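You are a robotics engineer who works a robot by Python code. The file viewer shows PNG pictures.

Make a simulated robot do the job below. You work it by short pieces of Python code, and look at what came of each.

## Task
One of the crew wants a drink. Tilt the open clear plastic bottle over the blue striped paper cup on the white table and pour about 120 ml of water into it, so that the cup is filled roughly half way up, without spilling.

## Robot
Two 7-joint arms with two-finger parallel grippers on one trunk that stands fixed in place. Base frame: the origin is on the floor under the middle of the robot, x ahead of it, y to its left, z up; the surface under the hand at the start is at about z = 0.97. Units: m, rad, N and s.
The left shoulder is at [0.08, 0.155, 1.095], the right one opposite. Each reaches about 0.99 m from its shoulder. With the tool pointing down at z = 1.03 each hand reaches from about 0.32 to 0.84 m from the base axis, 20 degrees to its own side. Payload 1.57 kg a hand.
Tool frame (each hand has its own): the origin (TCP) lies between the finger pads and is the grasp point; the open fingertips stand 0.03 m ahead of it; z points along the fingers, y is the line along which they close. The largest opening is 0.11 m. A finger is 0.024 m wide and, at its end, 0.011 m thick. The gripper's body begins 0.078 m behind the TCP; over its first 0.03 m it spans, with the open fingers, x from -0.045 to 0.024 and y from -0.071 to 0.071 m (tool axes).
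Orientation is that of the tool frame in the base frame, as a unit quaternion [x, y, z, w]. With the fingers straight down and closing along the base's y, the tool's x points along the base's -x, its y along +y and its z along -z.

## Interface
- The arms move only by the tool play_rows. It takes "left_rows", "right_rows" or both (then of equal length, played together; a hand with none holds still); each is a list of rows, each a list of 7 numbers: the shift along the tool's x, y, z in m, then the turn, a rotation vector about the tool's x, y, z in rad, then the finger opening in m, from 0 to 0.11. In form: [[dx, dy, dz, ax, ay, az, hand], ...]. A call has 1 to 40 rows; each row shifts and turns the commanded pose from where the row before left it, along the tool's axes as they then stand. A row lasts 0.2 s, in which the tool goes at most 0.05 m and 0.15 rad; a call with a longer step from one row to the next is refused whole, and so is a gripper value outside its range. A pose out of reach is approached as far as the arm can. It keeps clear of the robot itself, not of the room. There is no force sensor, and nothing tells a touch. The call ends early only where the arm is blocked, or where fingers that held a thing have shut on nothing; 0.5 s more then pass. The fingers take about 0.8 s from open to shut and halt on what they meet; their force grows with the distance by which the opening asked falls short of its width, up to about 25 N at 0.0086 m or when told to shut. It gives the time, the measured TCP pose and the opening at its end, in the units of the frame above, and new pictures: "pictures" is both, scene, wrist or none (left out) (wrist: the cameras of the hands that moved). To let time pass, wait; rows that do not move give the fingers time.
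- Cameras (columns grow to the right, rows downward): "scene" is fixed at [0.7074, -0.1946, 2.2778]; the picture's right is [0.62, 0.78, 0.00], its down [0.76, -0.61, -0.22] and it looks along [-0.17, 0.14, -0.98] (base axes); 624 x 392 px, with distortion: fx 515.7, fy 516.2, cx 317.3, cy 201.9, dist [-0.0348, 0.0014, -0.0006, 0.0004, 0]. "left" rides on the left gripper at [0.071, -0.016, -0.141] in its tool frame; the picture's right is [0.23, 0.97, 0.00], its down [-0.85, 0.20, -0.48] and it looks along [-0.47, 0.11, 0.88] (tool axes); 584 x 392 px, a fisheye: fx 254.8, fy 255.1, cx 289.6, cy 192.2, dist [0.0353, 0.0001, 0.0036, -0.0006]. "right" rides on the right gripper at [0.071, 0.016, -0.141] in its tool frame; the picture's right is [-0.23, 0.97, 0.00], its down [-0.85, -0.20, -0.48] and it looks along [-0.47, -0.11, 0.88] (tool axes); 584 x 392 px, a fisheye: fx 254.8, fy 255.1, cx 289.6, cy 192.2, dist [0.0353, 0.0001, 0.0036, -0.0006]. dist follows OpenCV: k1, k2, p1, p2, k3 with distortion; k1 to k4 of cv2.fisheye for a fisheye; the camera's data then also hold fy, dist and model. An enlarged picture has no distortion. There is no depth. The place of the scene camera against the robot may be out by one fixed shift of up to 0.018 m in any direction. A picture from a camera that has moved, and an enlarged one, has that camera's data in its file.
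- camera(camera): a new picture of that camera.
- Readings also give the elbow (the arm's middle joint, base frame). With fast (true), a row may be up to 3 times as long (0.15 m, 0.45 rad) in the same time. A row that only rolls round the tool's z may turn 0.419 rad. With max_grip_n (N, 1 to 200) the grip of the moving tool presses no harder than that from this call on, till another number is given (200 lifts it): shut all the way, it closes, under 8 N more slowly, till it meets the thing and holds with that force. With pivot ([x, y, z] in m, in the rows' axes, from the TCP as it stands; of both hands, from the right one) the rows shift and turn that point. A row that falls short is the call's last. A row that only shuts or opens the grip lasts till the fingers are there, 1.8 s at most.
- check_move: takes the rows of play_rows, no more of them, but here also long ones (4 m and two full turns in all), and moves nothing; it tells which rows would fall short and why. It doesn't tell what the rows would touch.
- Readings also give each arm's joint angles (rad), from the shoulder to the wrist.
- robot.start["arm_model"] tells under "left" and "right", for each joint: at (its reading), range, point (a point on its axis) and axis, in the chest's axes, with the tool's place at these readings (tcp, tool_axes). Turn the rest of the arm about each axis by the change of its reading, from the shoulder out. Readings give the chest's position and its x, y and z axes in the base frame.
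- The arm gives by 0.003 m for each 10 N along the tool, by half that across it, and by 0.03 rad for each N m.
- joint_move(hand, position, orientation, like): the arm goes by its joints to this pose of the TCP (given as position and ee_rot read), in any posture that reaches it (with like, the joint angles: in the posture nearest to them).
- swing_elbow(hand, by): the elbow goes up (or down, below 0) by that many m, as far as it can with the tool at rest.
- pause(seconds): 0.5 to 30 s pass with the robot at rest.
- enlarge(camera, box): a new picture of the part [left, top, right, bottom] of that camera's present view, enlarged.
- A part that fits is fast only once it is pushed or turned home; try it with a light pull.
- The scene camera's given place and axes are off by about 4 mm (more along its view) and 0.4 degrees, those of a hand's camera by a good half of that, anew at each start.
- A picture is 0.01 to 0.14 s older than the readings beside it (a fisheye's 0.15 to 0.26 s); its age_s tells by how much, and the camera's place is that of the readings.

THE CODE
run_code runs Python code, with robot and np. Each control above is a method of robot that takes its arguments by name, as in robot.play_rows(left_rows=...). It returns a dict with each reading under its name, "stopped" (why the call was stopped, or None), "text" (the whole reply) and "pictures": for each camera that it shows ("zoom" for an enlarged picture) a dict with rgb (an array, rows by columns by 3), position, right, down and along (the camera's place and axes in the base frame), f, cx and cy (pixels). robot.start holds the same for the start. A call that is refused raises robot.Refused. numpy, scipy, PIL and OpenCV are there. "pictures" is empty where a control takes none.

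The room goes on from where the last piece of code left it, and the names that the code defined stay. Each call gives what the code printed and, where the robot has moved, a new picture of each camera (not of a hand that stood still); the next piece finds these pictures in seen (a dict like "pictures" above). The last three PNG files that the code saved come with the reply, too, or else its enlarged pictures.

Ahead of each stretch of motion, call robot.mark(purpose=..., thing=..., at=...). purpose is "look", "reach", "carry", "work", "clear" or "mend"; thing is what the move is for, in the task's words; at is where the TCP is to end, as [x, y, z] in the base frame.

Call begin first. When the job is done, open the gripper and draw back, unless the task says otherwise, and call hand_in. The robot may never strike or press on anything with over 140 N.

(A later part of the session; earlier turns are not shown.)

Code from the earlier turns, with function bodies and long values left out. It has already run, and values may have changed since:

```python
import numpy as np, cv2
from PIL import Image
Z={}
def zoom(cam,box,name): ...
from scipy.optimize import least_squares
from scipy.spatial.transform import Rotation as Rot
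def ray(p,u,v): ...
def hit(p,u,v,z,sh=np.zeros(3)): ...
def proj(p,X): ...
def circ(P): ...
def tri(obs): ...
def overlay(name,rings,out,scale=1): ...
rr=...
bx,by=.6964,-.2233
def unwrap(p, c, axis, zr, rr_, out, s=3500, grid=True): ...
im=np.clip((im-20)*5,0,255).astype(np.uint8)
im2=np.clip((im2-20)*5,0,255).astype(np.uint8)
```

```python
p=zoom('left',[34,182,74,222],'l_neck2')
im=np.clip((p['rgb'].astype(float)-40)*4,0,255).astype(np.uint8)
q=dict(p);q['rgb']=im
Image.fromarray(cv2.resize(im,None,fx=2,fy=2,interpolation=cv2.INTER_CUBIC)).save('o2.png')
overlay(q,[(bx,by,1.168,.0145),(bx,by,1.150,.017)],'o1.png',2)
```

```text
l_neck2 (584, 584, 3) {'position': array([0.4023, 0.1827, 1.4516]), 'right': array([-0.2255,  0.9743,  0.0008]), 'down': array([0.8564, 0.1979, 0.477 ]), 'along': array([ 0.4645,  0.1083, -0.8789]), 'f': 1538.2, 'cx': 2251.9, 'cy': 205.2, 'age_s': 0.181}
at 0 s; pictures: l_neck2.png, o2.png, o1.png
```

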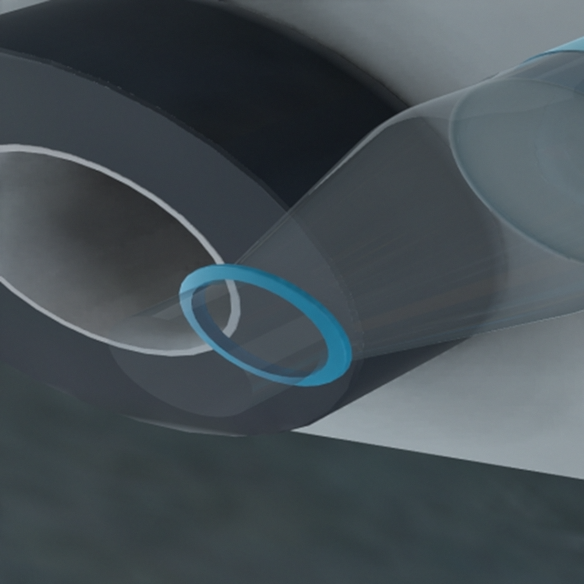

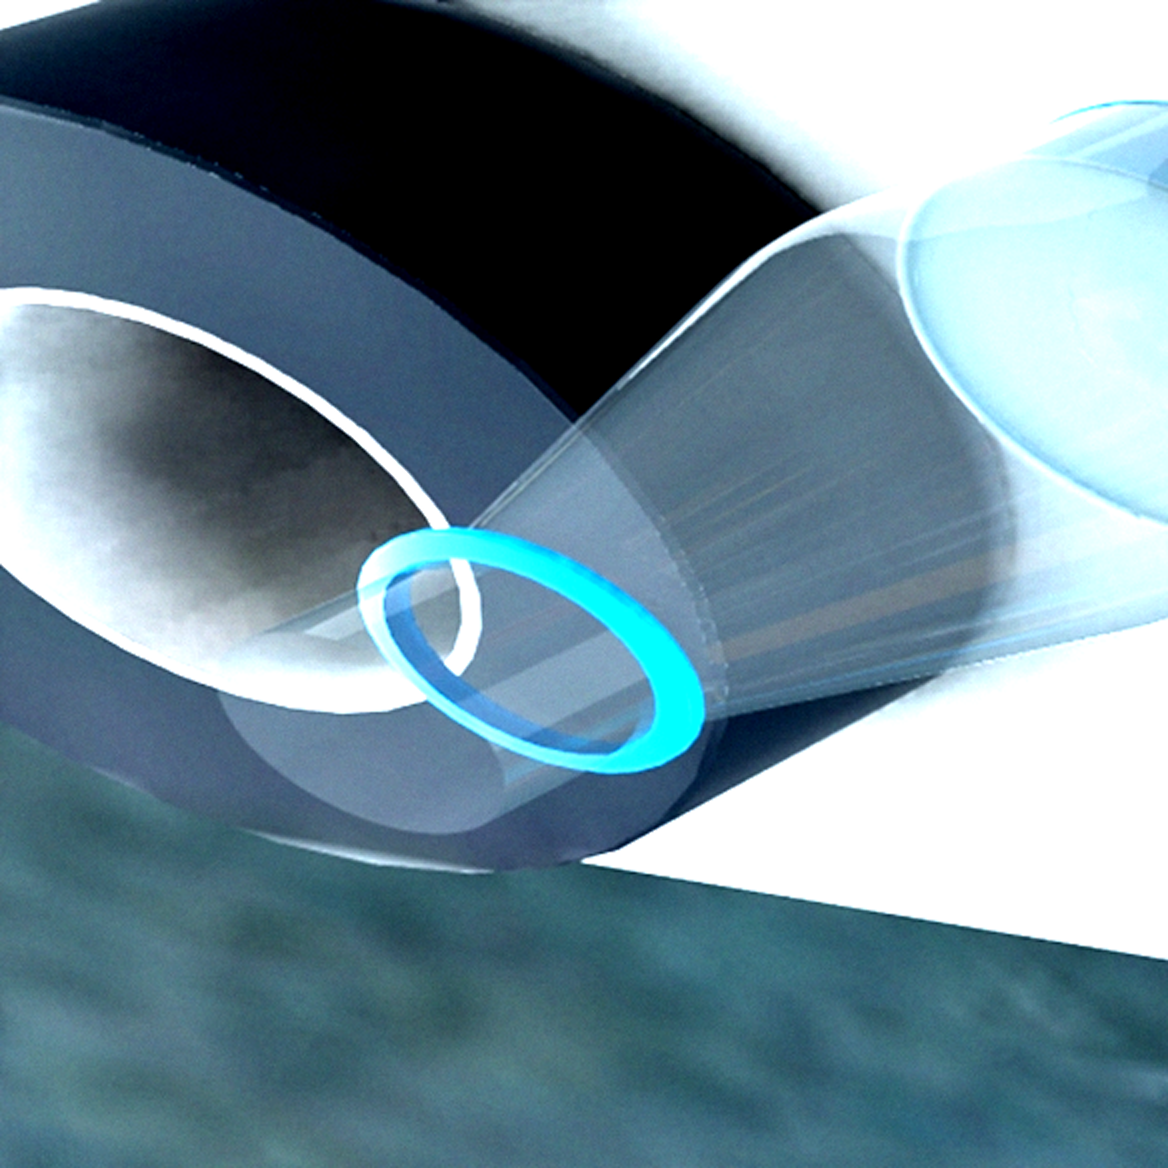

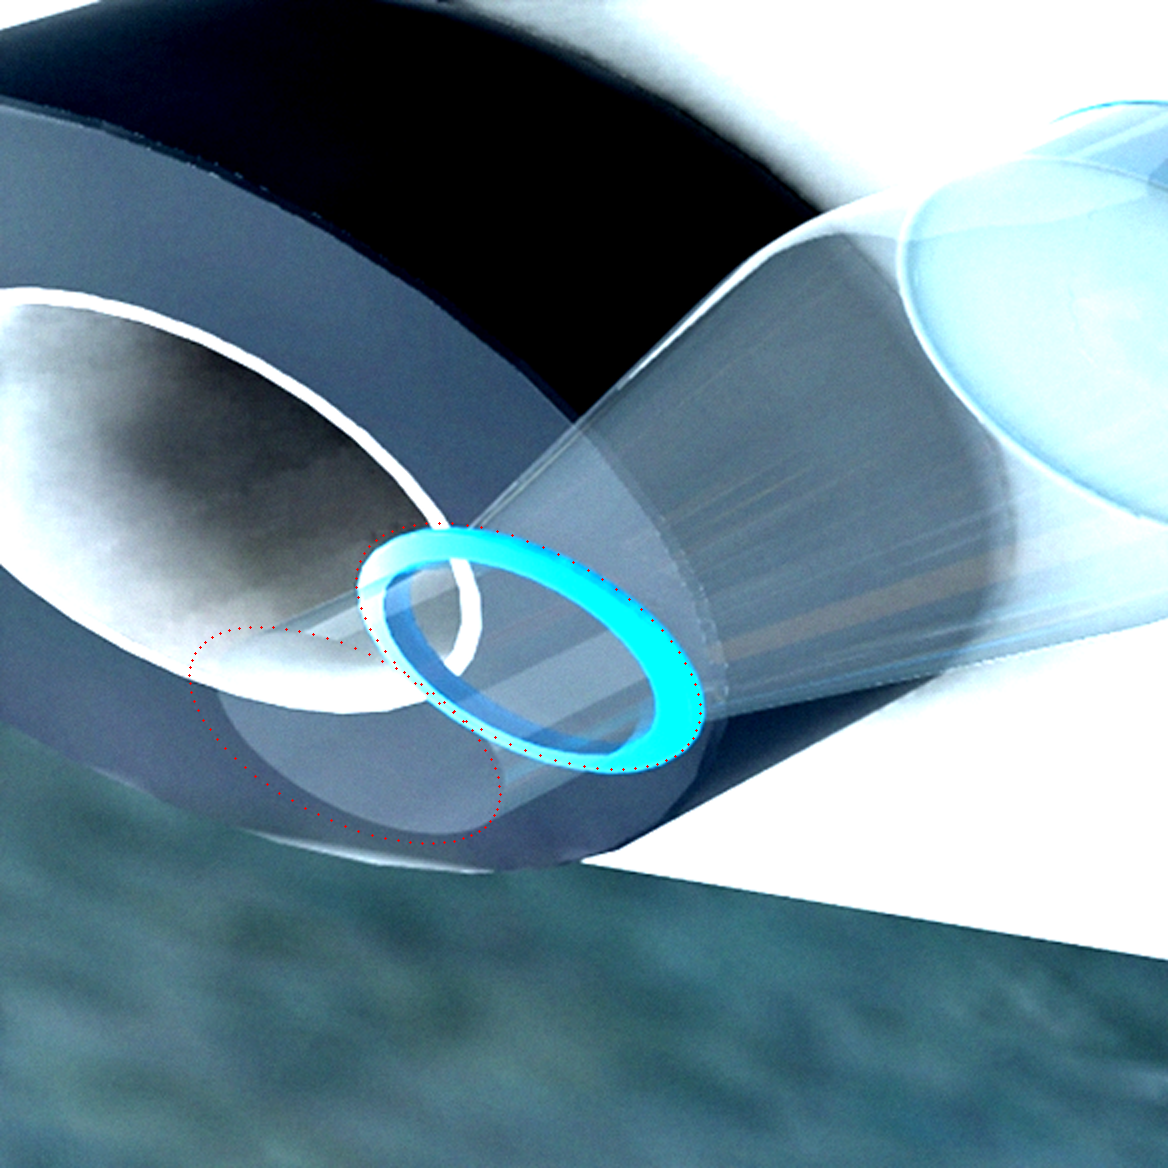

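```python
TZ=.964
def held(th,Ri=.0303,rl=.0125,zb=.967,zs=1.094,zn=1.150,zl=1.167):
    h=np.linspace(zb,zl,800);r=np.interp(h,[zb,zs,zn,zl],[Ri,Ri,rl,rl]);t=np.radians(th)
    # height of point = h cos t - s sin t ; s toward pour side
    s0=rl-(zl-h)/np.tan(t);d=np.clip(s0/r,-1,1)
    return np.trapezoid(r*r*(np.arccos(d)-d*np.sqrt(1-d*d)),h)*1e6
V0=np.pi*.0303**2*(1.0747-.967)*1e6;print(V0)
print([(t,round(V0-held(t))) for t in range(68,92,1)])
def cupvol(z,zb=.971,rb=.026,rt=.038,zt=1.055):
    r=rb+(rt-rb)*(z-zb)/(zt-zb);return np.pi/3*(z-zb)*(rb*rb+rb*r+r*r)*1e6
print([(z,round(cupvol(z))) for z in [.99,1.0,1.01,1.015,1.02,1.055]])
print('inner rim',circ(np.array([hit(Z['s_cup'],*q,1.054) for q in [(208,185),(218,225),(250,261),(300,274),(345,263),(383,225),(392,185),(300,97),(230,123)]])))
AM=robot.start['arm_model']['right'];CP=np.array(robot.start['chest position']);CA=np.array(robot.start['chest axes']).T
def fk(q):
    R=np.eye(3);t=np.zeros(3);pts=[];ax=[]
    for i in range(7):
        a=np.array(AM['axis'][i]);p=np.array(AM['point'][i])
        pts.append(CP+CA@(R@p+t));ax.append(CA@R@a)
        Ri=Rot.from_rotvec(a/np.linalg.norm(a)*(q[i]-AM['at'][i])).as_matrix()
        t=t+R@(p-Ri@p);R=R@Ri
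    return CP+CA@(R@np.array(AM['tcp'])+t),CA@R@np.array(AM['tool_axes']).T,np.array(pts),np.array(ax)
def ik(q,P,R,n=30):
    q=np.array(q,float)
    for _ in range(n):
        p,r,pts,ax=fk(q);e=np.r_[P-p,Rot.from_matrix(R@r.T).as_rotvec()*.3]
        J=np.vstack([np.cross(ax,p-pts).T,ax.T*.3])
        q+=J.T@np.linalg.solve(J@J.T+1e-4*np.eye(6),e)
    return q,np.linalg.norm(e)
def Rtool(az,pitch):
    a,p=np.radians([az,pitch]);z=np.array([np.cos(a)*np.cos(p),np.sin(a)*np.cos(p),-np.sin(p)]);y=np.array([-np.sin(a),np.cos(a),0]);return np.c_[np.cross(y,z),y,z]
def torows(P0,R0,poses,w):
    rows=[];ws=np.broadcast_to(w,len(poses))
    for (P,R),wi in zip(poses,ws):
        rows.append([*map(float,R0.T@(P-P0)),*map(float,Rot.from_matrix(R0.T@R).as_rotvec()),float(wi)]);P0,R0=P,R
    return rows
sm=lambda s:s*s*(3-2*s)
def bez(Ps,s):
    Ps=[np.array(p,float) for p in Ps]
    while len(Ps)>1: Ps=[a+(b-a)*s for a,b in zip(Ps[:-1],Ps[1:])]
    return Ps[0]
def slerp(R0,R1,s): return R0@Rot.from_rotvec(Rot.from_matrix(R0.T@R1).as_rotvec()*s).as_matrix()
P0=np.array(robot.start['right_position']);R0=Rot.from_quat(robot.start['right_ee_rot']).as_matrix()
PITCH=25;GZ=1.04;cup=np.array([.5755,.101,1.055])
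def pourpose(az,th,lip,lipb=np.array([0,.0135,1.167-GZ])):
    B=Rot.from_euler('z',az,degrees=True).as_matrix()@Rot.from_euler('x',-th,degrees=True).as_matrix()
    return lip-B@lipb,B@Rtool(0,PITCH)
for gaz in [-5,0,10]:
    G=np.array([bx,by,GZ]);RG=Rtool(gaz,PITCH);pre=G-RG[:,2]*.11
    poses=[(bez([P0,P0+[0.03,0,-.1],pre-RG[:,2]*.07,pre],sm(s)),slerp(R0,RG,sm(s))) for s in np.linspace(0,1,15)[1:]]
    poses+=[(G,RG),(G+[0,0,.05],RG)]
    for az,th in [(15,0),(25,20),(30,40),(30,60),(30,75),(30,85)]:
        d=np.array([-np.sin(np.radians(az)),np.cos(np.radians(az)),0])
        Pe,_=pourpose(30,max(th,75),cup-d*.01+[0,0,.025]);_,Re=pourpose(az,th,cup)
        poses.append((Pe,Re))
    q=AM['at'];print(gaz)
    for P,R in poses:
        q,e=ik(q,P,R);print(P,q.round(2),round(e,4),fk(q)[2][5])
    print(robot.check_move(right_rows=torows(P0,R0,poses,.11))['text'])
```

```text
310.6353188882991
[(68, -109), (69, -105), (70, -100), (71, -94), (72, -88), (73, -81), (74, -73), (75, -63), (76, -53), (77, -40), (78, -26), (79, -9), (80, 9), (81, 28), (82, 48), (83, 68), (84, 88), (85, 108), (86, 128), (87, 148), (88, 168), (89, 188), (90, 206), (91, 224)]
[(0.99, 45), (1.0, 72), (1.01, 102), (1.015, 118), (1.02, 135), (1.055, 273)]
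inner rim (np.float64(0.5743632147270322), np.float64(0.10019783567311427), np.float64(0.03748707583988406), np.float64(0.00035754041443883096))
-5
[ 0.4672 -0.2156  1.3673] [-0.08  0.05 -0.02  1.25 -0.17  1.83  0.01] 0.0 [ 0.4637 -0.2148  1.6103]
[ 0.471  -0.2155  1.3546] [-0.08  0.02 -0.03  1.33 -0.17  1.74  0.02] 0.0 [ 0.4562 -0.2143  1.5972]
[ 0.4769 -0.2154  1.3342] [-0.08 -0.03 -0.03  1.45 -0.17  1.6   0.03] 0.0 [ 0.4449 -0.2133  1.5751]
[ 0.4848 -0.215   1.3071] [-0.07 -0.08 -0.03  1.59 -0.18  1.41  0.05] 0.0 [ 0.4311 -0.2117  1.544 ]
[ 0.4946 -0.2144  1.2746] [-0.07 -0.13 -0.03  1.76 -0.2   1.19  0.08] 0.0 [ 0.4161 -0.2096  1.5045]
[ 0.5061 -0.2137  1.2388] [-0.06 -0.17 -0.04  1.92 -0.23  0.95  0.11] 0.0 [ 0.4016 -0.2071  1.4581]
[ 0.519  -0.213   1.2027] [-0.05 -0.18 -0.04  2.08 -0.29  0.69  0.17] 0.0 [ 0.389  -0.2044  1.4078]
[ 0.5331 -0.2125  1.1689] [ 0.   -0.16 -0.01  2.22 -0.4   0.42  0.29] 0.0 [ 0.3793 -0.2017  1.3568]
[ 0.5478 -0.2124  1.14  ] [ 0.24 -0.12  0.19  2.33 -0.76  0.16  0.65] 0.0 [ 0.3734 -0.1994  1.3087]
[ 0.5623 -0.2126  1.1175] [ 1.45 -0.23  1.27  2.4  -0.73 -0.18  0.7 ] 0.0 [ 0.3712 -0.1976  1.2668]
[ 0.5757 -0.2131  1.1019] [ 1.78 -0.33  1.55  2.45 -0.56 -0.42  0.59] 0.0 [ 0.3719 -0.1964  1.2332]
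[ 0.5868 -0.2138  1.0925] [ 1.94 -0.42  1.67  2.47 -0.49 -0.59  0.57] 0.0 [ 0.3742 -0.1957  1.2089]
[ 0.5943 -0.2144  1.0879] [ 2.02 -0.48  1.73  2.48 -0.44 -0.69  0.58] 0.0 [ 0.3767 -0.1954  1.1942]
[ 0.5971 -0.2146  1.0865] [ 2.04 -0.5   1.75  2.48 -0.43 -0.73  0.58] 0.0 [ 0.3777 -0.1953  1.1892]
[ 0.6964 -0.2233  1.04  ] [ 2.42 -0.69  2.1   2.21 -0.38 -0.74  0.65] 0.0 [ 0.477  -0.204   1.1427]
[ 0.6964 -0.2233  1.09  ] [ 2.35 -0.57  2.05  2.18 -0.45 -0.6   0.64] 0.0 [ 0.477  -0.204   1.1927]
[ 0.6412 -0.0179  1.0602] [ 2.04 -0.6   2.12  2.33 -0.36 -0.73  0.55] 0.0 [ 0.4284 -0.0748  1.1629]
[ 0.6428 -0.0173  1.0602] [ 1.98 -0.71  2.01  2.34 -0.42 -0.83  0.3 ] 0.0 [ 0.4283 -0.0785  1.1567]
[ 0.6436 -0.0169  1.0602] [ 1.9  -0.88  1.91  2.37 -0.33 -0.95  0.06] 0.0 [ 0.4198 -0.0698  1.1388]
[ 0.6436 -0.0169  1.0602] [ 1.82 -1.11  1.84  2.39 -0.11 -1.02 -0.14] 0.0 [ 0.4084 -0.05    1.1115]
[ 0.6436 -0.0169  1.0602] [ 1.78 -1.3   1.81  2.4   0.04 -1.07 -0.26] 0.0 [ 0.4032 -0.0411  1.0867]
[ 0.6443 -0.0182  1.0824] [ 1.75 -1.38  1.75  2.4   0.08 -1.08 -0.35] 0.0 [ 0.4025 -0.0397  1.0913]
every row is in reach
0
[ 0.4672 -0.2156  1.3673] [-0.08  0.05 -0.02  1.25 -0.17  1.83  0.01] 0.0 [ 0.4637 -0.215   1.6103]
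[ 0.471  -0.2157  1.3546] [-0.08  0.02 -0.03  1.33 -0.17  1.74  0.02] 0.0 [ 0.4562 -0.2151  1.5972]
[ 0.4769 -0.2159  1.3342] [-0.07 -0.03 -0.03  1.45 -0.17  1.6   0.02] 0.0 [ 0.4449 -0.2154  1.5751]
[ 0.4848 -0.2164  1.3071] [-0.07 -0.08 -0.04  1.59 -0.17  1.41  0.02] 0.0 [ 0.431  -0.2159  1.5441]
[ 0.4945 -0.2172  1.2746] [-0.06 -0.13 -0.05  1.75 -0.18  1.19  0.03] 0.0 [ 0.4159 -0.2167  1.5045]
[ 0.5059 -0.2182  1.2388] [-0.05 -0.17 -0.06  1.92 -0.19  0.95  0.03] 0.0 [ 0.4012 -0.2178  1.4582]
[ 0.5188 -0.2195  1.2027] [-0.04 -0.18 -0.08  2.08 -0.21  0.68  0.04] 0.0 [ 0.3884 -0.2191  1.4078]
[ 0.5328 -0.2207  1.1689] [-0.02 -0.17 -0.09  2.21 -0.24  0.41  0.06] 0.0 [ 0.3786 -0.2204  1.3568]
[ 0.5474 -0.2217  1.14  ] [ 0.04 -0.12 -0.07  2.32 -0.31  0.14  0.11] 0.0 [ 0.3726 -0.2215  1.3088]
[ 0.5619 -0.2225  1.1175] [ 0.3  -0.06  0.16  2.39 -0.17 -0.12 -0.03] 0.0 [ 0.3702 -0.2223  1.2669]
[ 0.5753 -0.223   1.1019] [ 0.34  0.01  0.19  2.44 -0.14 -0.32 -0.09] 0.0 [ 0.3708 -0.2229  1.2332]
[ 0.5864 -0.2232  1.0925] [ 0.35  0.08  0.18  2.46 -0.13 -0.48 -0.11] 0.0 [ 0.3731 -0.2231  1.2089]
[ 0.5939 -0.2233  1.0879] [ 0.35  0.12  0.18  2.47 -0.13 -0.57 -0.13] 0.0 [ 0.3755 -0.2232  1.1942]
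[ 0.5967 -0.2233  1.0865] [ 0.35  0.14  0.18  2.47 -0.13 -0.61 -0.13] 0.0 [ 0.3765 -0.2232  1.1892]
[ 0.6964 -0.2233  1.04  ] [ 0.31  0.43  0.19  2.2  -0.05 -0.62 -0.24] 0.0 [ 0.4762 -0.2232  1.1427]
[ 0.6964 -0.2233  1.09  ] [ 0.3   0.32  0.2   2.17 -0.02 -0.49 -0.23] 0.0 [ 0.4762 -0.2232  1.1927]
[ 0.6412 -0.0179  1.0602] [-0.    0.38  0.28  2.33  0.19 -0.67 -0.38] 0.0 [ 0.4284 -0.0748  1.1629]
[ 0.6428 -0.0173  1.0602] [-0.07  0.39  0.19  2.34  0.1  -0.71 -0.68] 0.0 [ 0.4283 -0.0785  1.1567]
[ 0.6436 -0.0169  1.0602] [-0.18  0.42  0.09  2.37  0.12 -0.86 -1.  ] 0.0 [ 0.4198 -0.0698  1.1388]
[ 0.6436 -0.0169  1.0602] [-0.31  0.5  -0.    2.39  0.23 -1.09 -1.31] 0.0 [ 0.4084 -0.05    1.1115]
[ 0.6436 -0.0169  1.0602] [-0.38  0.57 -0.06  2.4   0.25 -1.27 -1.5 ] 0.0 [ 0.4033 -0.0412  1.0867]
[ 0.6443 -0.0182  1.0824] [-0.43  0.56 -0.11  2.4   0.26 -1.33 -1.64] 0.0 [ 0.4025 -0.0398  1.0913]
every row is in reach
10
[ 0.4672 -0.2156  1.3673] [-0.08  0.05 -0.03  1.25 -0.17  1.83  0.01] 0.0 [ 0.4637 -0.2154  1.6103]
[ 0.471  -0.2159  1.3546] [-0.08  0.02 -0.03  1.33 -0.16  1.74  0.  ] 0.0 [ 0.4562 -0.2168  1.5972]
[ 0.477  -0.217   1.3342] [-0.07 -0.03 -0.03  1.45 -0.15  1.6  -0.01] 0.0 [ 0.4451 -0.2196  1.5751]
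[ 0.485  -0.2192  1.3071] [-0.06 -0.08 -0.05  1.59 -0.14  1.41 -0.03] 0.0 [ 0.4314 -0.2243  1.5441]
[ 0.495  -0.2227  1.2746] [-0.05 -0.13 -0.07  1.75 -0.13  1.2  -0.07] 0.0 [ 0.4168 -0.231   1.5045]
[ 0.5067 -0.2273  1.2388] [-0.04 -0.16 -0.1   1.9  -0.1   0.95 -0.12] 0.0 [ 0.4026 -0.2393  1.4581]
[ 0.5199 -0.2322  1.2027] [-0.04 -0.17 -0.15  2.05 -0.05  0.69 -0.22] 0.0 [ 0.3905 -0.2485  1.4077]
[ 0.5342 -0.2368  1.1689] [-0.07 -0.16 -0.24  2.18  0.08  0.44 -0.39] 0.0 [ 0.3814 -0.2575  1.3567]
[ 0.549  -0.2403  1.14  ] [-0.31 -0.12 -0.51  2.28  0.47  0.21 -0.83] 0.0 [ 0.3759 -0.2655  1.3087]
[ 0.5636 -0.2423  1.1175] [-1.24 -0.3  -1.36  2.34  1.24 -0.08 -1.73] 0.0 [ 0.3741 -0.2716  1.2667]
[ 0.577  -0.2427  1.1019] [-1.48 -0.66 -1.44  2.38  1.01 -0.42 -1.71] 0.0 [ 0.3751 -0.2756  1.2331]
[ 0.588  -0.242   1.0925] [-1.55 -0.81 -1.48  2.4   0.83 -0.53 -1.66] 0.0 [ 0.3777 -0.2778  1.2088]
[ 0.5955 -0.2411  1.0879] [-1.58 -0.89 -1.5   2.41  0.74 -0.58 -1.64] 0.0 [ 0.3802 -0.2786  1.1941]
[ 0.5982 -0.2406  1.0865] [-1.59 -0.91 -1.51  2.41  0.7  -0.6  -1.64] 0.0 [ 0.3813 -0.2788  1.1891]
[ 0.6964 -0.2233  1.04  ] [-1.92 -1.04 -1.75  2.17  0.59 -0.64 -1.64] 0.0 [ 0.4795 -0.2615  1.1427]
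[ 0.6964 -0.2233  1.09  ] [-1.9  -0.9  -1.69  2.14  0.74 -0.57 -1.66] 0.0 [ 0.4795 -0.2615  1.1927]
[ 0.6412 -0.0179  1.0602] [-2.34 -1.03 -1.71  2.33  0.64 -1.08 -1.45] 0.0 [ 0.4284 -0.0749  1.1628]
[ 0.6428 -0.0173  1.0602] [-2.36 -0.92 -1.81  2.34  0.56 -0.99 -1.69] 0.0 [ 0.4283 -0.0786  1.1566]
[ 0.6436 -0.0169  1.0602] [-2.44 -0.85 -1.93  2.37  0.42 -1.07 -1.85] 0.0 [ 0.4198 -0.0699  1.1388]
[ 0.6436 -0.0169  1.0602] [-2.59 -0.82 -2.1   2.39  0.32 -1.28 -2.  ] 0.0 [ 0.4084 -0.0501  1.1115]
[ 0.6436 -0.0169  1.0602] [-2.7  -0.83 -2.23  2.4   0.23 -1.43 -2.14] 0.0 [ 0.4033 -0.0412  1.0867]
[ 0.6443 -0.0182  1.0824] [-2.74 -0.78 -2.27  2.4   0.21 -1.47 -2.24] 0.0 [ 0.4025 -0.0398  1.0913]
every row is in reach
at 0 s; pictures: scene
```

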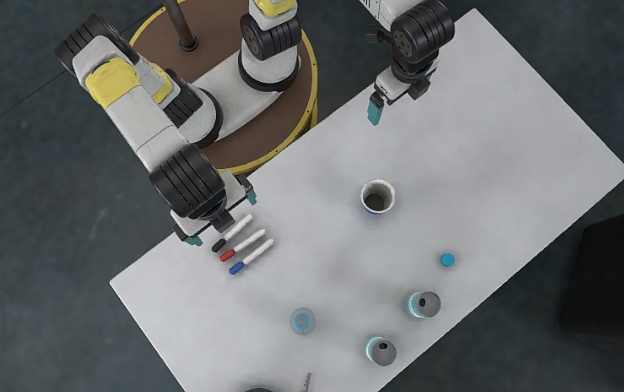

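```python
G=np.array([bx,by,GZ]);RG=Rtool(0.5,PITCH);pre=G-RG[:,2]*.09
poses=[(bez([P0,P0+[0.03,0,-.1],pre-RG[:,2]*.07,pre],sm(s)),slerp(R0,RG,sm(s))) for s in np.linspace(0,1,15)[1:]]
cur=[P0,R0]
def go(poses,w,**k):
    global cur,last
    rows=torows(cur[0],cur[1],poses,w)
    r=robot.play_rows(right_rows=rows,**k);cur=list(poses[-1]);last=r
    Rm=Rot.from_quat(r['right_ee_rot']).as_matrix()
    print(r['stopped'],r['clock'],r['right_position'],r['right_width'],r['right_joint angles'],r['right_elbow'],'err',np.array(r['right_position'])-cur[0],np.degrees(Rot.from_matrix(Rm@cur[1].T).as_rotvec()))
    return r
robot.mark(purpose='reach',thing='open clear plastic bottle',at=G.tolist())
r=go(poses,.11)
```

```text
None 4.2 [0.612, -0.224, 1.0771] 0.1099 [0.489, 0.194, 0.337, 2.442, -0.094, -0.621, -0.195] [0.1848, -0.2538, 1.4628] err [-0.0028  0.     -0.0009] [-0.0883  0.066  -0.1486]
at 4 s; pictures: scene, right
```

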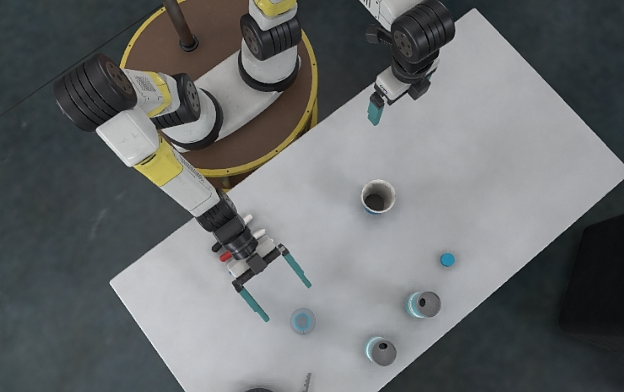

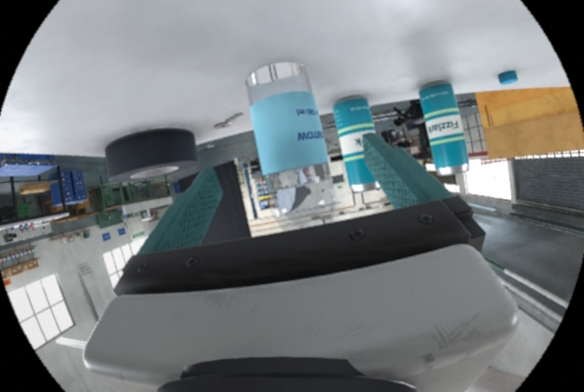

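```python
p=zoom('right',[195,50,385,240],'r_bot2')
overlay('r_bot2',[(bx,by,.964,.0315),(bx,by,.9955,.0317),(bx,by,1.0592,.0317),(bx,by,1.0747,.0303),(bx,by,1.094,.0315)],'o1.png',2)
```

```text
r_bot2 (584, 584, 3) {'position': array([ 0.4545, -0.2089,  1.0723]), 'right': array([0.089 , 0.975 , 0.2038]), 'down': array([-0.0714, -0.1978,  0.9776]), 'along': array([ 0.9935, -0.1015,  0.0521]), 'f': 676.2, 'cx': 290.5, 'cy': 443.3, 'age_s': 0.186}
at 4 s; pictures: r_bot2.png, o1.png
```

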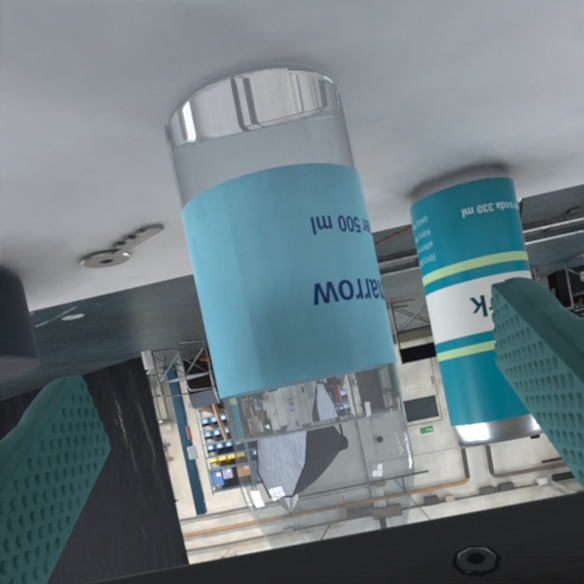

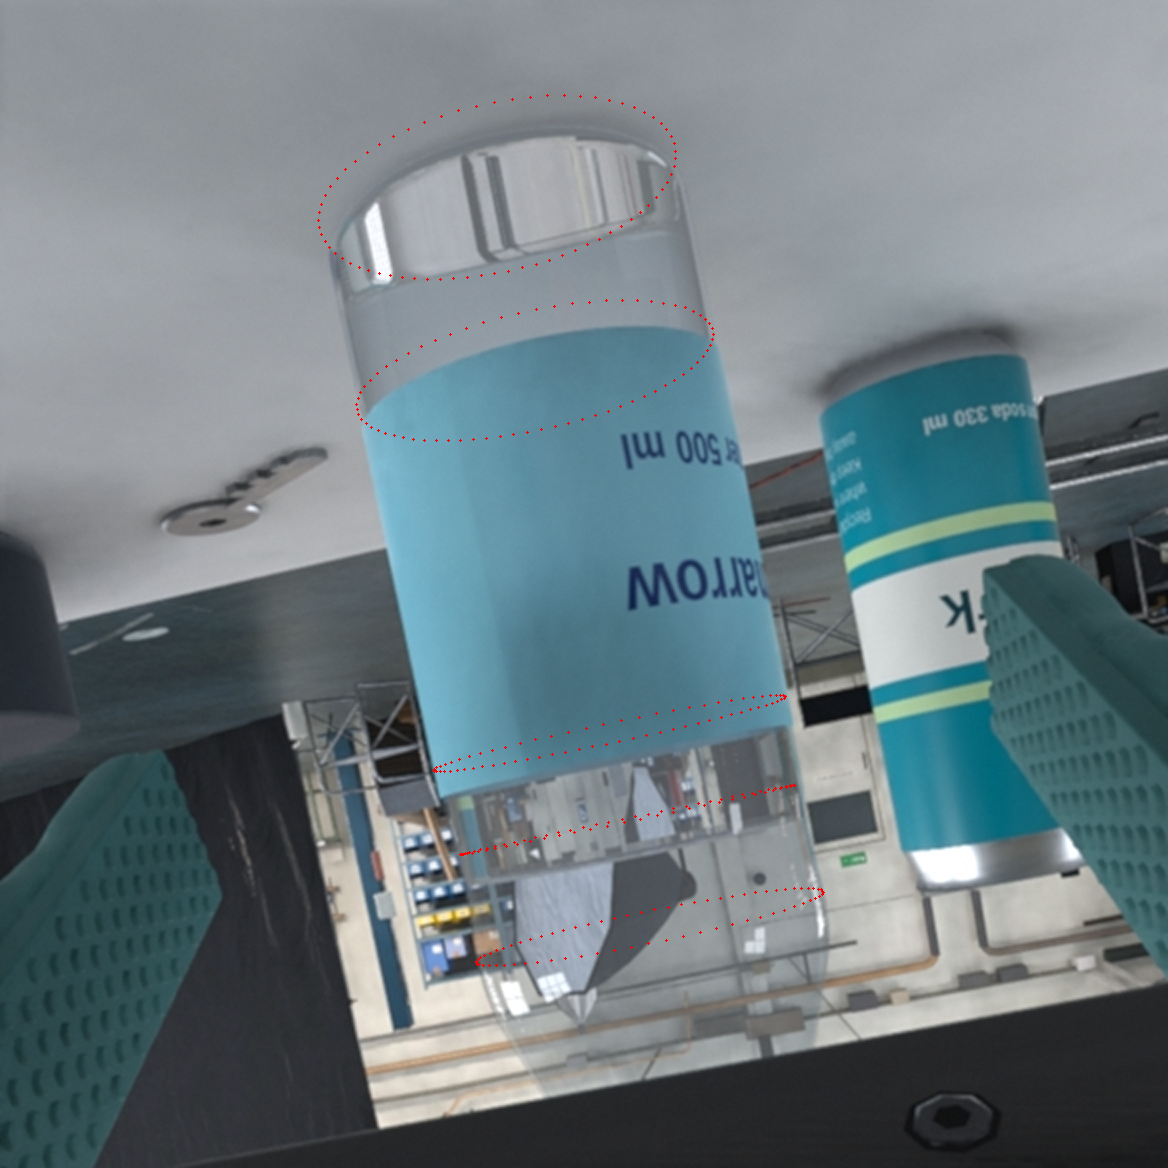

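```python
p=Z['r_bot2']
def azim(p,q):
    o,d=ray(p,*q);return np.arctan2(d[1],d[0])
aL=np.mean([azim(p,(u/2,v/2)) for u,v in [(364,425),(400,610),(439,790)]]);aR=np.mean([azim(p,(u/2,v/2)) for u,v in [(719,350),(750,510),(789,720)]])
print(np.degrees([aL,aR]))
for r_ in [.031,.0315,.032]:
    D=r_/np.sin((aR-aL)/2);a=(aL+aR)/2;c=p['position'][:2]+D*np.array([np.cos(a),np.sin(a)]);print(r_,c)
    for nm,q in [('base',(495,135)),('labbot',(535,340)),('labtop',(615,758)),('water',(635,857))]:
        o,d=ray(p,q[0]/2,q[1]/2);print('  ',nm,o[2]+d[2]/np.hypot(*d[:2])*(D-r_))
    for nm,q in [('shoulder',(829,935)),('shoulder',(487,1005))]:
        o,d=ray(p,q[0]/2,q[1]/2);print('  ',nm,o[2]+d[2]/np.hypot(*d[:2])*(D))
print(fk(last['right_joint angles'])[0],fk(robot.start['right_joint angles'])[0],last['chest position'],last['chest axes'])
zoom('scene',[225,240,335,345],'s_g')
zoom('left',[25,110,135,220],'l_g')
```

```text
[-10.8284   4.1841]
0.031 [ 0.6914 -0.2227]
   base 0.9712127947931221
   labbot 1.0015755285820822
   labtop 1.064958386582842
   water 1.080310450065754
   shoulder 1.1015504346848695
   shoulder 1.1016516915951082
0.0315 [ 0.6952 -0.2229]
   base 0.9695823559994627
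   labbot 1.000434811301148
   labtop 1.0648399734632106
   water 1.0804396508732663
   shoulder 1.1020222158894641
   shoulder 1.1021251059756747
0.032 [ 0.699  -0.2231]
   base 0.9679519172058033
   labbot 0.999294094020214
   labtop 1.064721560343579
   water 1.0805688516807785
   shoulder 1.1024939970940588
   shoulder 1.102598520356241
[ 0.6097 -0.2229  1.0776] [ 0.462  -0.2154  1.3725] [0.0825, 0.0006, 1.0948] [[1.0, 0.0, -0.0025], [0.0, 1.0, 0.0001], [0.0025, -0.0001, 1.0]]
s_g (388, 624, 3) {'position': array([ 0.7074, -0.1946,  2.2778]), 'right': array([0.6229, 0.7823, 0.    ]), 'down': array([ 0.7636, -0.6079, -0.2176]), 'along': array([-0.1702,  0.1355, -0.976 ]), 'f': 1898.3, 'cx': 449.9, 'cy': -140.3, 'age_s': 0.084}
l_g (584, 584, 3) {'position': array([0.4026, 0.1829, 1.4518]), 'right': array([-0.2255,  0.9743,  0.0012]), 'down': array([0.8569, 0.1978, 0.4762]), 'along': array([ 0.4636,  0.1084, -0.8794]), 'f': 612.6, 'cx': 1003.9, 'cy': 397.4, 'age_s': 0.183}
at 4 s; pictures: s_g.png, l_g.png
```

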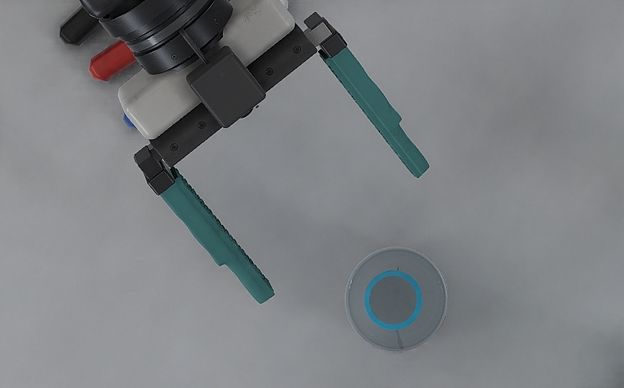

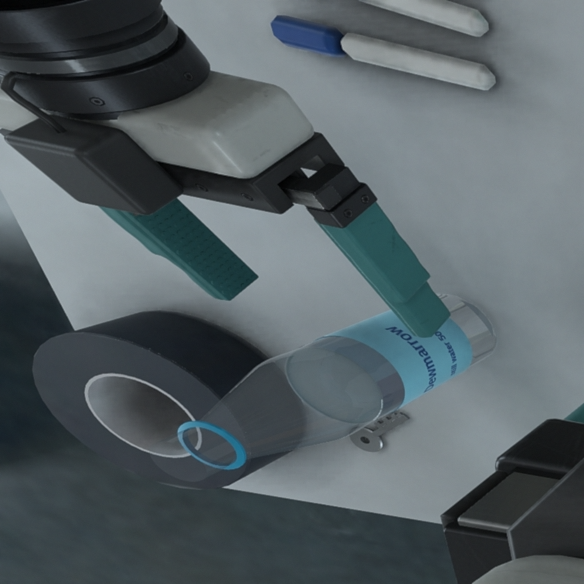

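```python
Pm=np.array(last['right_position']);Rm=Rot.from_quat(last['right_ee_rot']).as_matrix()
tips=np.array([Pm+Rm@[x,y,.03] for y in(-.055,.055) for x in(-.012,.012)])
print(tips);print(proj(Z['s_g'],tips));print(proj(Z['l_g'],tips));print(proj(Z['r_bot2'],tips))
print(tri([('s_g',(274,294)),('l_g',(229,300))]))
print(tri([('s_g',(417,178)),('l_g',(419,339))]))
print(tri([('s_g',(393.5,300.5)),('l_g',(212,446))]))
```

```text
[[ 0.6446 -0.2788  1.0753]
 [ 0.6344 -0.2789  1.0536]
 [ 0.6439 -0.1688  1.0752]
 [ 0.6338 -0.1689  1.0534]]
[[279.9678 288.415 ]
 [273.054  275.469 ]
 [418.962  175.3291]
 [409.5025 164.6872]]
[[217.3273 298.8912]
 [248.3711 273.6869]
 [402.5218 333.6696]
 [426.3385 307.9784]]
[[115.9709 454.4368]
 [ 85.5206 380.1095]
 [497.9658 374.8824]
 [490.2094 290.3076]]
(array([ 0.6468, -0.283 ,  1.0674]), [array([ 0.0022,  0.0013, -0.0002]), array([-0.0022, -0.0013,  0.0002])])
(array([ 0.6473, -0.1683,  1.0677]), [array([ 0.0032,  0.0024, -0.0001]), array([-0.0032, -0.0024,  0.0001])])
(array([ 0.6963, -0.2253,  1.1495]), [array([ 0.0014,  0.0011, -0.    ]), array([-0.0014, -0.0011,  0.    ])])
at 4 s; pictures: none, as the robot has not moved
```

```python
G=np.array([.6968,-.2231,1.045]);pre=cur[0].copy()
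poses=[(pre+(G-pre)*sm(s),RG) for s in np.linspace(0,1,7)[1:]]
robot.mark(purpose='reach',thing='open clear plastic bottle',at=G.tolist())
r=go(poses+[(G,RG)],[.11]*4+[.10,.09,0.0],max_grip_n=18)
```

```text
None 6.9 [0.6937, -0.2255, 1.0464] 0.0596 [0.408, 0.417, 0.298, 2.218, -0.021, -0.614, -0.297] [0.2586, -0.2708, 1.4264] err [-0.0031 -0.0024  0.0014] [-0.0877 -0.0922 -0.1485]
at 7 s; pictures: scene, right
```

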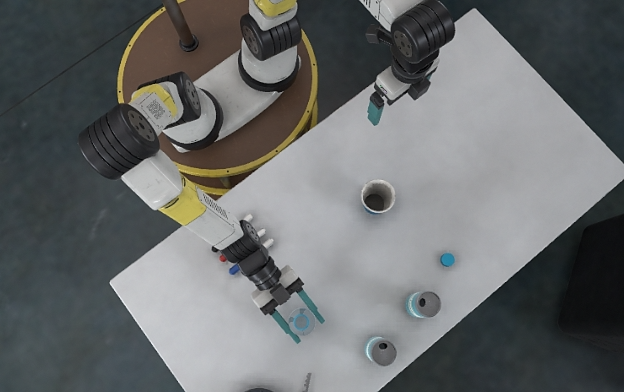

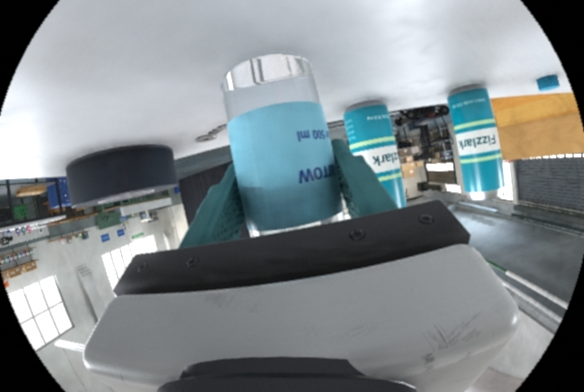

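```python
Ggr=(np.array(last['right_position']),Rot.from_quat(last['right_ee_rot']).as_matrix())
zoom('right',[190,45,390,245],'r_ref')
zoom('scene',[263,285,343,350],'s_bot2')
zoom('left',[30,140,130,220],'l_bot3')
cupT=np.array([.5755,.101,1.060]);AZ=28
dirp=np.array([-np.sin(np.radians(AZ)),np.cos(np.radians(AZ)),0])
# point clouds in tool frame
RT0=Rtool(0,PITCH)
hh=np.linspace(.964,1.167,100);rr2=np.interp(hh,[.964,1.096,1.147,1.148,1.152,1.153,1.167],[.0315,.0315,.015,.017,.017,.0138,.0138]);tt=np.linspace(0,2*np.pi,36)
botc=np.array([[r*np.cos(t),r*np.sin(t),h-GZ] for h,r in zip(hh,rr2) for t in tt])@RT0
grc=np.array([[x,y,z] for x in np.linspace(-.05,.03,9) for y in np.linspace(-.075,.075,15) for z in np.linspace(-.2,-.078,9)])
def cupdist(X):
    rho=np.hypot(X[:,0]-cupT[0],X[:,1]-cupT[1]);R_=np.interp(X[:,2],[.969,1.06],[.03,.042])
    return np.hypot(np.maximum(rho-R_,0),np.maximum(X[:,2]-1.06,0)).min()
def report(poses):
    pp=cur
    for P,R in poses:
        b=botc@R.T+P;g=grc@R.T+P;B=R@RT0.T
        print(P,'lip',P+B@[0,.0135,.127],'tilt %.1f'%np.degrees(np.arccos(min(1,B[2,2]))),'cup b %.3f g %.3f'%(cupdist(b),cupdist(g)),'table b %.3f g %.3f'%(b[:,2].min()-.969,g[:,2].min()-.969),'step %.3f %.3f'%(np.linalg.norm(P-pp[0]),Rot.from_matrix(R@pp[1].T).magnitude()));pp=(P,R)
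P70,R70=pourpose(AZ,68,cupT-dirp*.016+[0,0,.04])
def carry(Pa,N,th1):
    out=[]
    for s in np.linspace(0,1,N+1)[1:]:
        P=bez([G,G+[0,0,.09],(G+Pa)/2+[0,0,.05],Pa-dirp*.03+[0,0,.03],Pa],sm(s))
        az=.5+(AZ-.5)*sm(np.clip((s-.12)/.75,0,1));th=th1*sm(np.clip((s-.3)/.7,0,1))
        out.append((P,pourpose(az,th,cupT)[1]))
    return out
poses=carry(P70,28,68);report(poses)
print(robot.check_move(right_rows=torows(*cur,poses,0))['text'])
```

```text
r_ref (584, 584, 3) {'position': array([ 0.5372, -0.2071,  1.0404]), 'right': array([0.0882, 0.9745, 0.2064]), 'down': array([-0.0714, -0.2005,  0.9771]), 'along': array([ 0.9935, -0.1009,  0.0519]), 'f': 634.0, 'cx': 290.6, 'cy': 436.8, 'age_s': 0.198}
s_bot2 (388, 624, 3) {'position': array([ 0.7074, -0.1946,  2.2778]), 'right': array([0.6229, 0.7823, 0.    ]), 'down': array([ 0.7636, -0.6079, -0.2176]), 'along': array([-0.1702,  0.1355, -0.976 ]), 'f': 3062.2, 'cx': 397.3, 'cy': -493.5, 'age_s': 0.095}
l_bot3 (584, 584, 3) {'position': array([0.4025, 0.1828, 1.4518]), 'right': array([-0.2254,  0.9743,  0.0012]), 'down': array([0.8568, 0.1977, 0.4763]), 'along': array([ 0.4637,  0.1084, -0.8793]), 'f': 714.1, 'cx': 1092.0, 'cy': 343.9, 'age_s': 0.161}
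[ 0.6968 -0.2231  1.0463] lip [ 0.6967 -0.2096  1.1733] tilt 0.0 cup b 0.273 g 0.208 table b 0.001 g 0.083 step 0.001 0.000
[ 0.6968 -0.223   1.0501] lip [ 0.6966 -0.2095  1.1771] tilt 0.0 cup b 0.272 g 0.208 table b 0.005 g 0.087 step 0.004 0.000
[ 0.6966 -0.2225  1.0558] lip [ 0.6965 -0.209   1.1828] tilt 0.0 cup b 0.272 g 0.208 table b 0.011 g 0.093 step 0.006 0.000
[ 0.6963 -0.2213  1.0628] lip [ 0.6962 -0.2078  1.1898] tilt 0.0 cup b 0.271 g 0.208 table b 0.018 g 0.100 step 0.007 0.001
[ 0.6957 -0.2191  1.0706] lip [ 0.6955 -0.2056  1.1976] tilt 0.0 cup b 0.268 g 0.207 table b 0.026 g 0.107 step 0.008 0.007
[ 0.6947 -0.2155  1.0784] lip [ 0.6943 -0.202   1.2054] tilt 0.0 cup b 0.265 g 0.205 table b 0.033 g 0.115 step 0.009 0.013
[ 0.6933 -0.2102  1.0857] lip [ 0.6927 -0.1967  1.2127] tilt 0.0 cup b 0.259 g 0.203 table b 0.041 g 0.122 step 0.009 0.017
[ 0.6914 -0.2031  1.0922] lip [ 0.6905 -0.1897  1.2192] tilt 0.0 cup b 0.252 g 0.198 table b 0.047 g 0.129 step 0.010 0.022
[ 0.689  -0.1942  1.0974] lip [ 0.6877 -0.1804  1.2244] tilt 0.2 cup b 0.243 g 0.192 table b 0.052 g 0.134 step 0.011 0.026
[ 0.6863 -0.1836  1.1013] lip [ 0.6843 -0.1673  1.228 ] tilt 1.3 cup b 0.233 g 0.185 table b 0.056 g 0.136 step 0.012 0.034
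[ 0.6831 -0.1714  1.1038] lip [ 0.6799 -0.1509  1.2298] tilt 3.3 cup b 0.221 g 0.175 table b 0.057 g 0.136 step 0.013 0.046
[ 0.6796 -0.1579  1.105 ] lip [ 0.6747 -0.1316  1.2298] tilt 6.0 cup b 0.209 g 0.164 table b 0.057 g 0.134 step 0.014 0.058
[ 0.676  -0.1437  1.1049] lip [ 0.6685 -0.1102  1.2279] tilt 9.5 cup b 0.195 g 0.153 table b 0.056 g 0.129 step 0.015 0.069
[ 0.6723 -0.129   1.1037] lip [ 0.6615 -0.0876  1.2241] tilt 13.5 cup b 0.181 g 0.140 table b 0.053 g 0.123 step 0.015 0.078
[ 0.6685 -0.1142  1.1017] lip [ 0.6538 -0.0644  1.2184] tilt 17.9 cup b 0.165 g 0.126 table b 0.051 g 0.115 step 0.015 0.085
[ 0.6649 -0.0999  1.099 ] lip [ 0.6454 -0.0415  1.2109] tilt 22.7 cup b 0.148 g 0.110 table b 0.048 g 0.106 step 0.015 0.090
[ 0.6613 -0.0864  1.0959] lip [ 0.6367 -0.0197  1.2019] tilt 27.8 cup b 0.131 g 0.094 table b 0.045 g 0.097 step 0.014 0.094
[ 0.658  -0.0739  1.0924] lip [0.628  0.0006 1.1916] tilt 33.0 cup b 0.113 g 0.078 table b 0.043 g 0.087 step 0.013 0.095
[ 0.655  -0.0628  1.0887] lip [0.6194 0.0189 1.1803] tilt 38.2 cup b 0.097 g 0.062 table b 0.041 g 0.078 step 0.012 0.095
[ 0.6522 -0.053   1.085 ] lip [0.6113 0.0348 1.1682] tilt 43.3 cup b 0.082 g 0.047 table b 0.039 g 0.069 step 0.011 0.092
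[ 0.6496 -0.0447  1.0813] lip [0.604  0.0483 1.1559] tilt 48.2 cup b 0.069 g 0.035 table b 0.038 g 0.060 step 0.009 0.088
[ 0.6474 -0.0379  1.0777] lip [0.5977 0.0594 1.1437] tilt 52.8 cup b 0.057 g 0.027 table b 0.038 g 0.052 step 0.008 0.082
[ 0.6454 -0.0325  1.0743] lip [0.5926 0.0684 1.1322] tilt 57.0 cup b 0.046 g 0.025 table b 0.037 g 0.046 step 0.007 0.074
[ 0.6438 -0.0283  1.0712] lip [0.5888 0.0753 1.1217] tilt 60.7 cup b 0.037 g 0.025 table b 0.038 g 0.040 step 0.005 0.064
[ 0.6425 -0.0252  1.0687] lip [0.5862 0.0806 1.1128] tilt 63.7 cup b 0.029 g 0.025 table b 0.038 g 0.035 step 0.004 0.053
[ 0.6415 -0.0232  1.0667] lip [0.5844 0.0841 1.1059] tilt 66.0 cup b 0.024 g 0.025 table b 0.038 g 0.031 step 0.003 0.040
[ 0.6409 -0.022   1.0654] lip [0.5834 0.0862 1.1015] tilt 67.5 cup b 0.020 g 0.025 table b 0.038 g 0.029 step 0.002 0.026
[ 0.6407 -0.0216  1.0649] lip [0.583  0.0869 1.1   ] tilt 68.0 cup b 0.019 g 0.025 table b 0.038 g 0.029 step 0.001 0.009
every row is in reach
at 7 s; pictures: scene, r_ref.png, s_bot2.png, l_bot3.png
```

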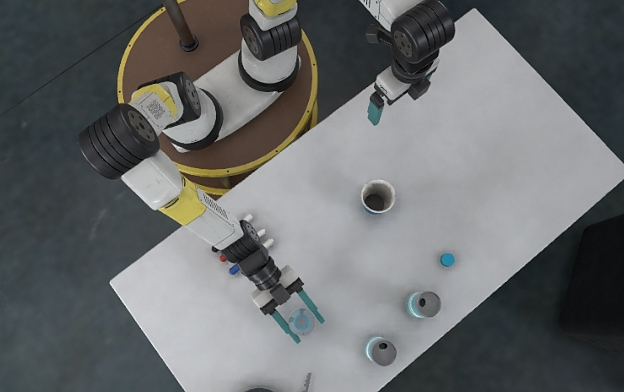

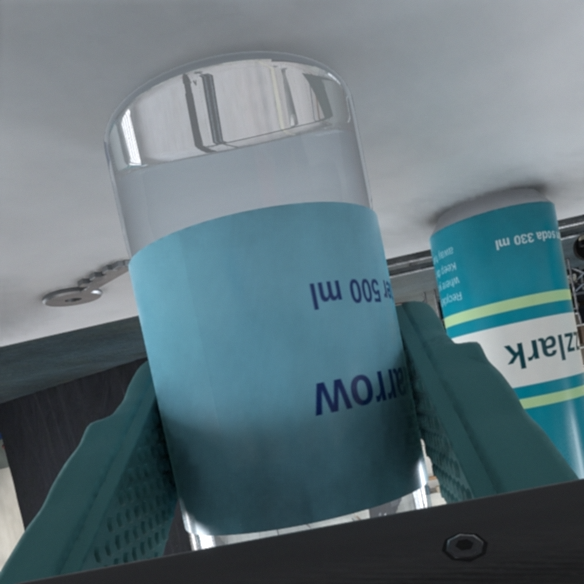

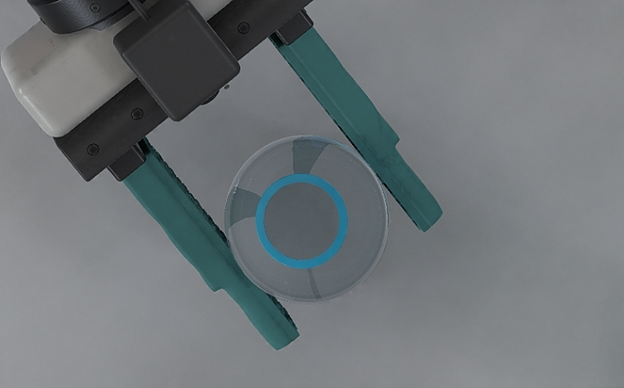

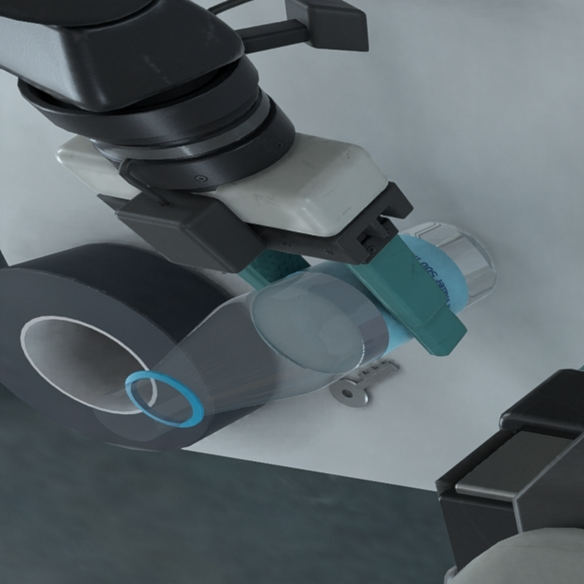

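```python
Pa,Ra=pourpose(AZ,66,cupT-dirp*.018+[0,0,.05])
poses=carry(Pa,28,66)
robot.mark(purpose='carry',thing='open clear plastic bottle',at=Pa.tolist())
r=go(poses,0.0)
zoom('right',[190,45,390,245],'r_1')
zoom('scene',[335,165,425,255],'s_1')
zoom('left',[160,110,260,210],'l_1')
```

```text
None 12.9 [0.6404, -0.0217, 1.0704] 0.0591 [-0.232, 0.49, 0.127, 2.414, 0.318, -1.182, -1.48] [0.2908, -0.1521, 1.4237] err [-0.0006  0.0005 -0.0003] [ 0.1284 -0.0834  0.0203]
r_1 (584, 584, 3) {'position': array([ 0.4989, -0.0921,  1.0527]), 'right': array([-0.1872,  0.5624, -0.8054]), 'down': array([-0.4464,  0.6816,  0.5798]), 'along': array([0.875 , 0.468 , 0.1234]), 'f': 634.0, 'cx': 290.6, 'cy': 436.8, 'age_s': 0.205}
s_1 (388, 624, 3) {'position': array([ 0.7074, -0.1946,  2.2778]), 'right': array([0.6229, 0.7823, 0.    ]), 'down': array([ 0.7636, -0.6079, -0.2176]), 'along': array([-0.1702,  0.1355, -0.976 ]), 'f': 2224.8, 'cx': 41.0, 'cy': 159.1, 'age_s': 0.102}
l_1 (584, 584, 3) {'position': array([0.4036, 0.1833, 1.453 ]), 'right': array([-0.2271,  0.9739, -0.0002]), 'down': array([0.8563, 0.1998, 0.4763]), 'along': array([ 0.4639,  0.1079, -0.8793]), 'f': 1285.7, 'cx': 734.2, 'cy': 475.7, 'age_s': 0.168}
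at 13 s; pictures: scene, right, r_1.png, s_1.png, l_1.png
```

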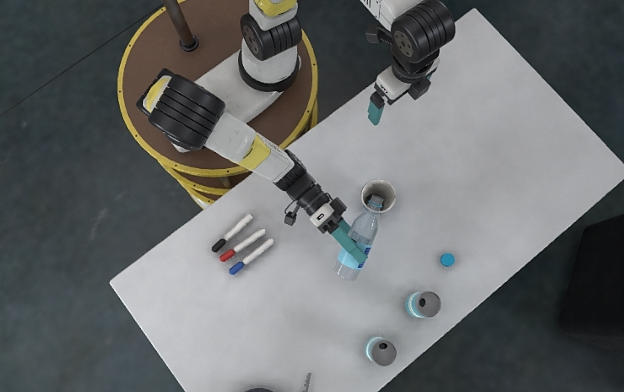

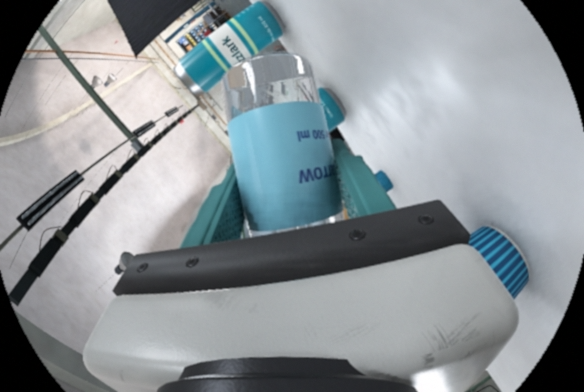

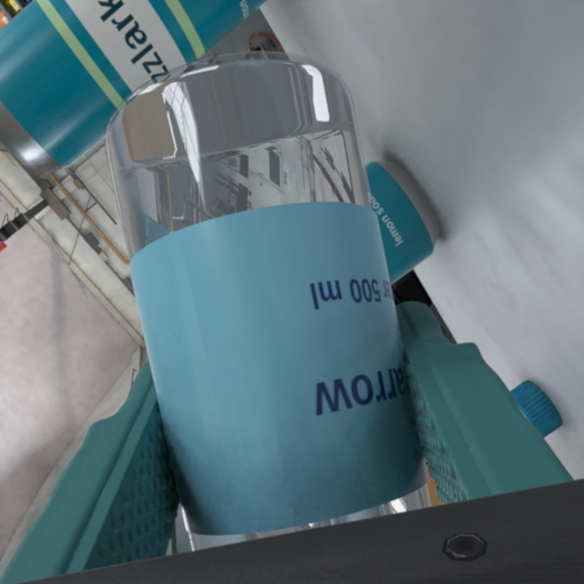

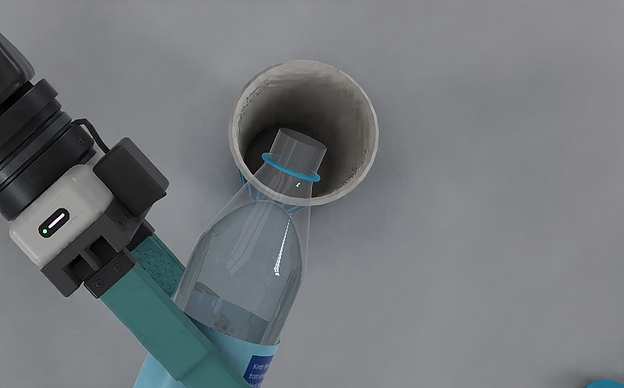

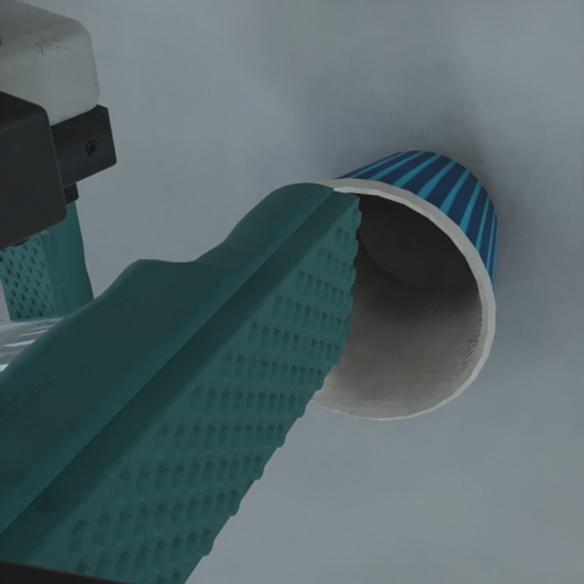

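```python
def drawpts(p,sets,out,scale=2,gain=None):
    im=p['rgb'].copy()
    if gain: im=np.clip((im.astype(float)-gain[0])*gain[1],0,255).astype(np.uint8)
    im=cv2.resize(im,None,fx=scale,fy=scale,interpolation=cv2.INTER_CUBIC)
    for X,c in sets:
        for u,v in proj(p,X): cv2.circle(im,(int(round((u+.5)*scale-.5)),int(round((v+.5)*scale-.5))),1,c,-1)
    Image.fromarray(im).save(out)
def botframe():
    R=Rot.from_quat(last['right_ee_rot']).as_matrix();return np.array(last['right_position'])-[0,0,.005],R@RT0.T
def waterline(V,th,Ri=.0303,rl=.0125,zb=.967,zs=1.096,zn=1.150,zl=1.167):
    from scipy.optimize import brentq
    h=np.linspace(zb,zl,400);r=np.interp(h,[zb,zs,zn,zl],[Ri,Ri,rl,rl]);t=np.radians(th)
    def vol(L):
        d=np.clip(((h-GZ)*np.cos(t)-L)/np.sin(t)/r,-1,1);return np.trapezoid(r*r*(np.arccos(d)-d*np.sqrt(1-d*d)),h)*1e6
    L=brentq(lambda L:vol(L)-V,-.2,.2);s=((h-GZ)*np.cos(t)-L)/np.sin(t);m=abs(s)<r
    x=np.sqrt(r[m]**2-s[m]**2)
    return np.r_[np.c_[x,s[m],h[m]-GZ],np.c_[-x,s[m],h[m]-GZ]]
p=zoom('scene',[340,175,410,240],'s_2')
Pb,B=botframe();t=np.linspace(0,2*np.pi,40)
ring=lambda h,r:np.c_[r*np.cos(t),r*np.sin(t),0*t+h-GZ]
hc=lambda z,r,c=cup:np.c_[c[0]+r*np.cos(t),c[1]+r*np.sin(t),0*t+z]
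th=np.degrees(np.arccos(B[2,2]));print(th)
drawpts(p,[(ring(1.167,.0135)@B.T+Pb,(255,0,0)),(ring(1.150,.017)@B.T+Pb,(255,0,0)),(waterline(310,th)[::3]@B.T+Pb,(255,255,0)),(hc(1.055,.042),(0,255,0))],'o1.png')
```

```text
s_2 (388, 624, 3) {'position': array([ 0.7074, -0.1946,  2.2778]), 'right': array([0.6229, 0.7823, 0.    ]), 'down': array([ 0.7636, -0.6079, -0.2176]), 'along': array([-0.1702,  0.1355, -0.976 ]), 'f': 3082.2, 'cx': -33.3, 'cy': 160.8, 'age_s': 0.102}
65.92587913245451
at 13 s; pictures: s_2.png, o1.png
```

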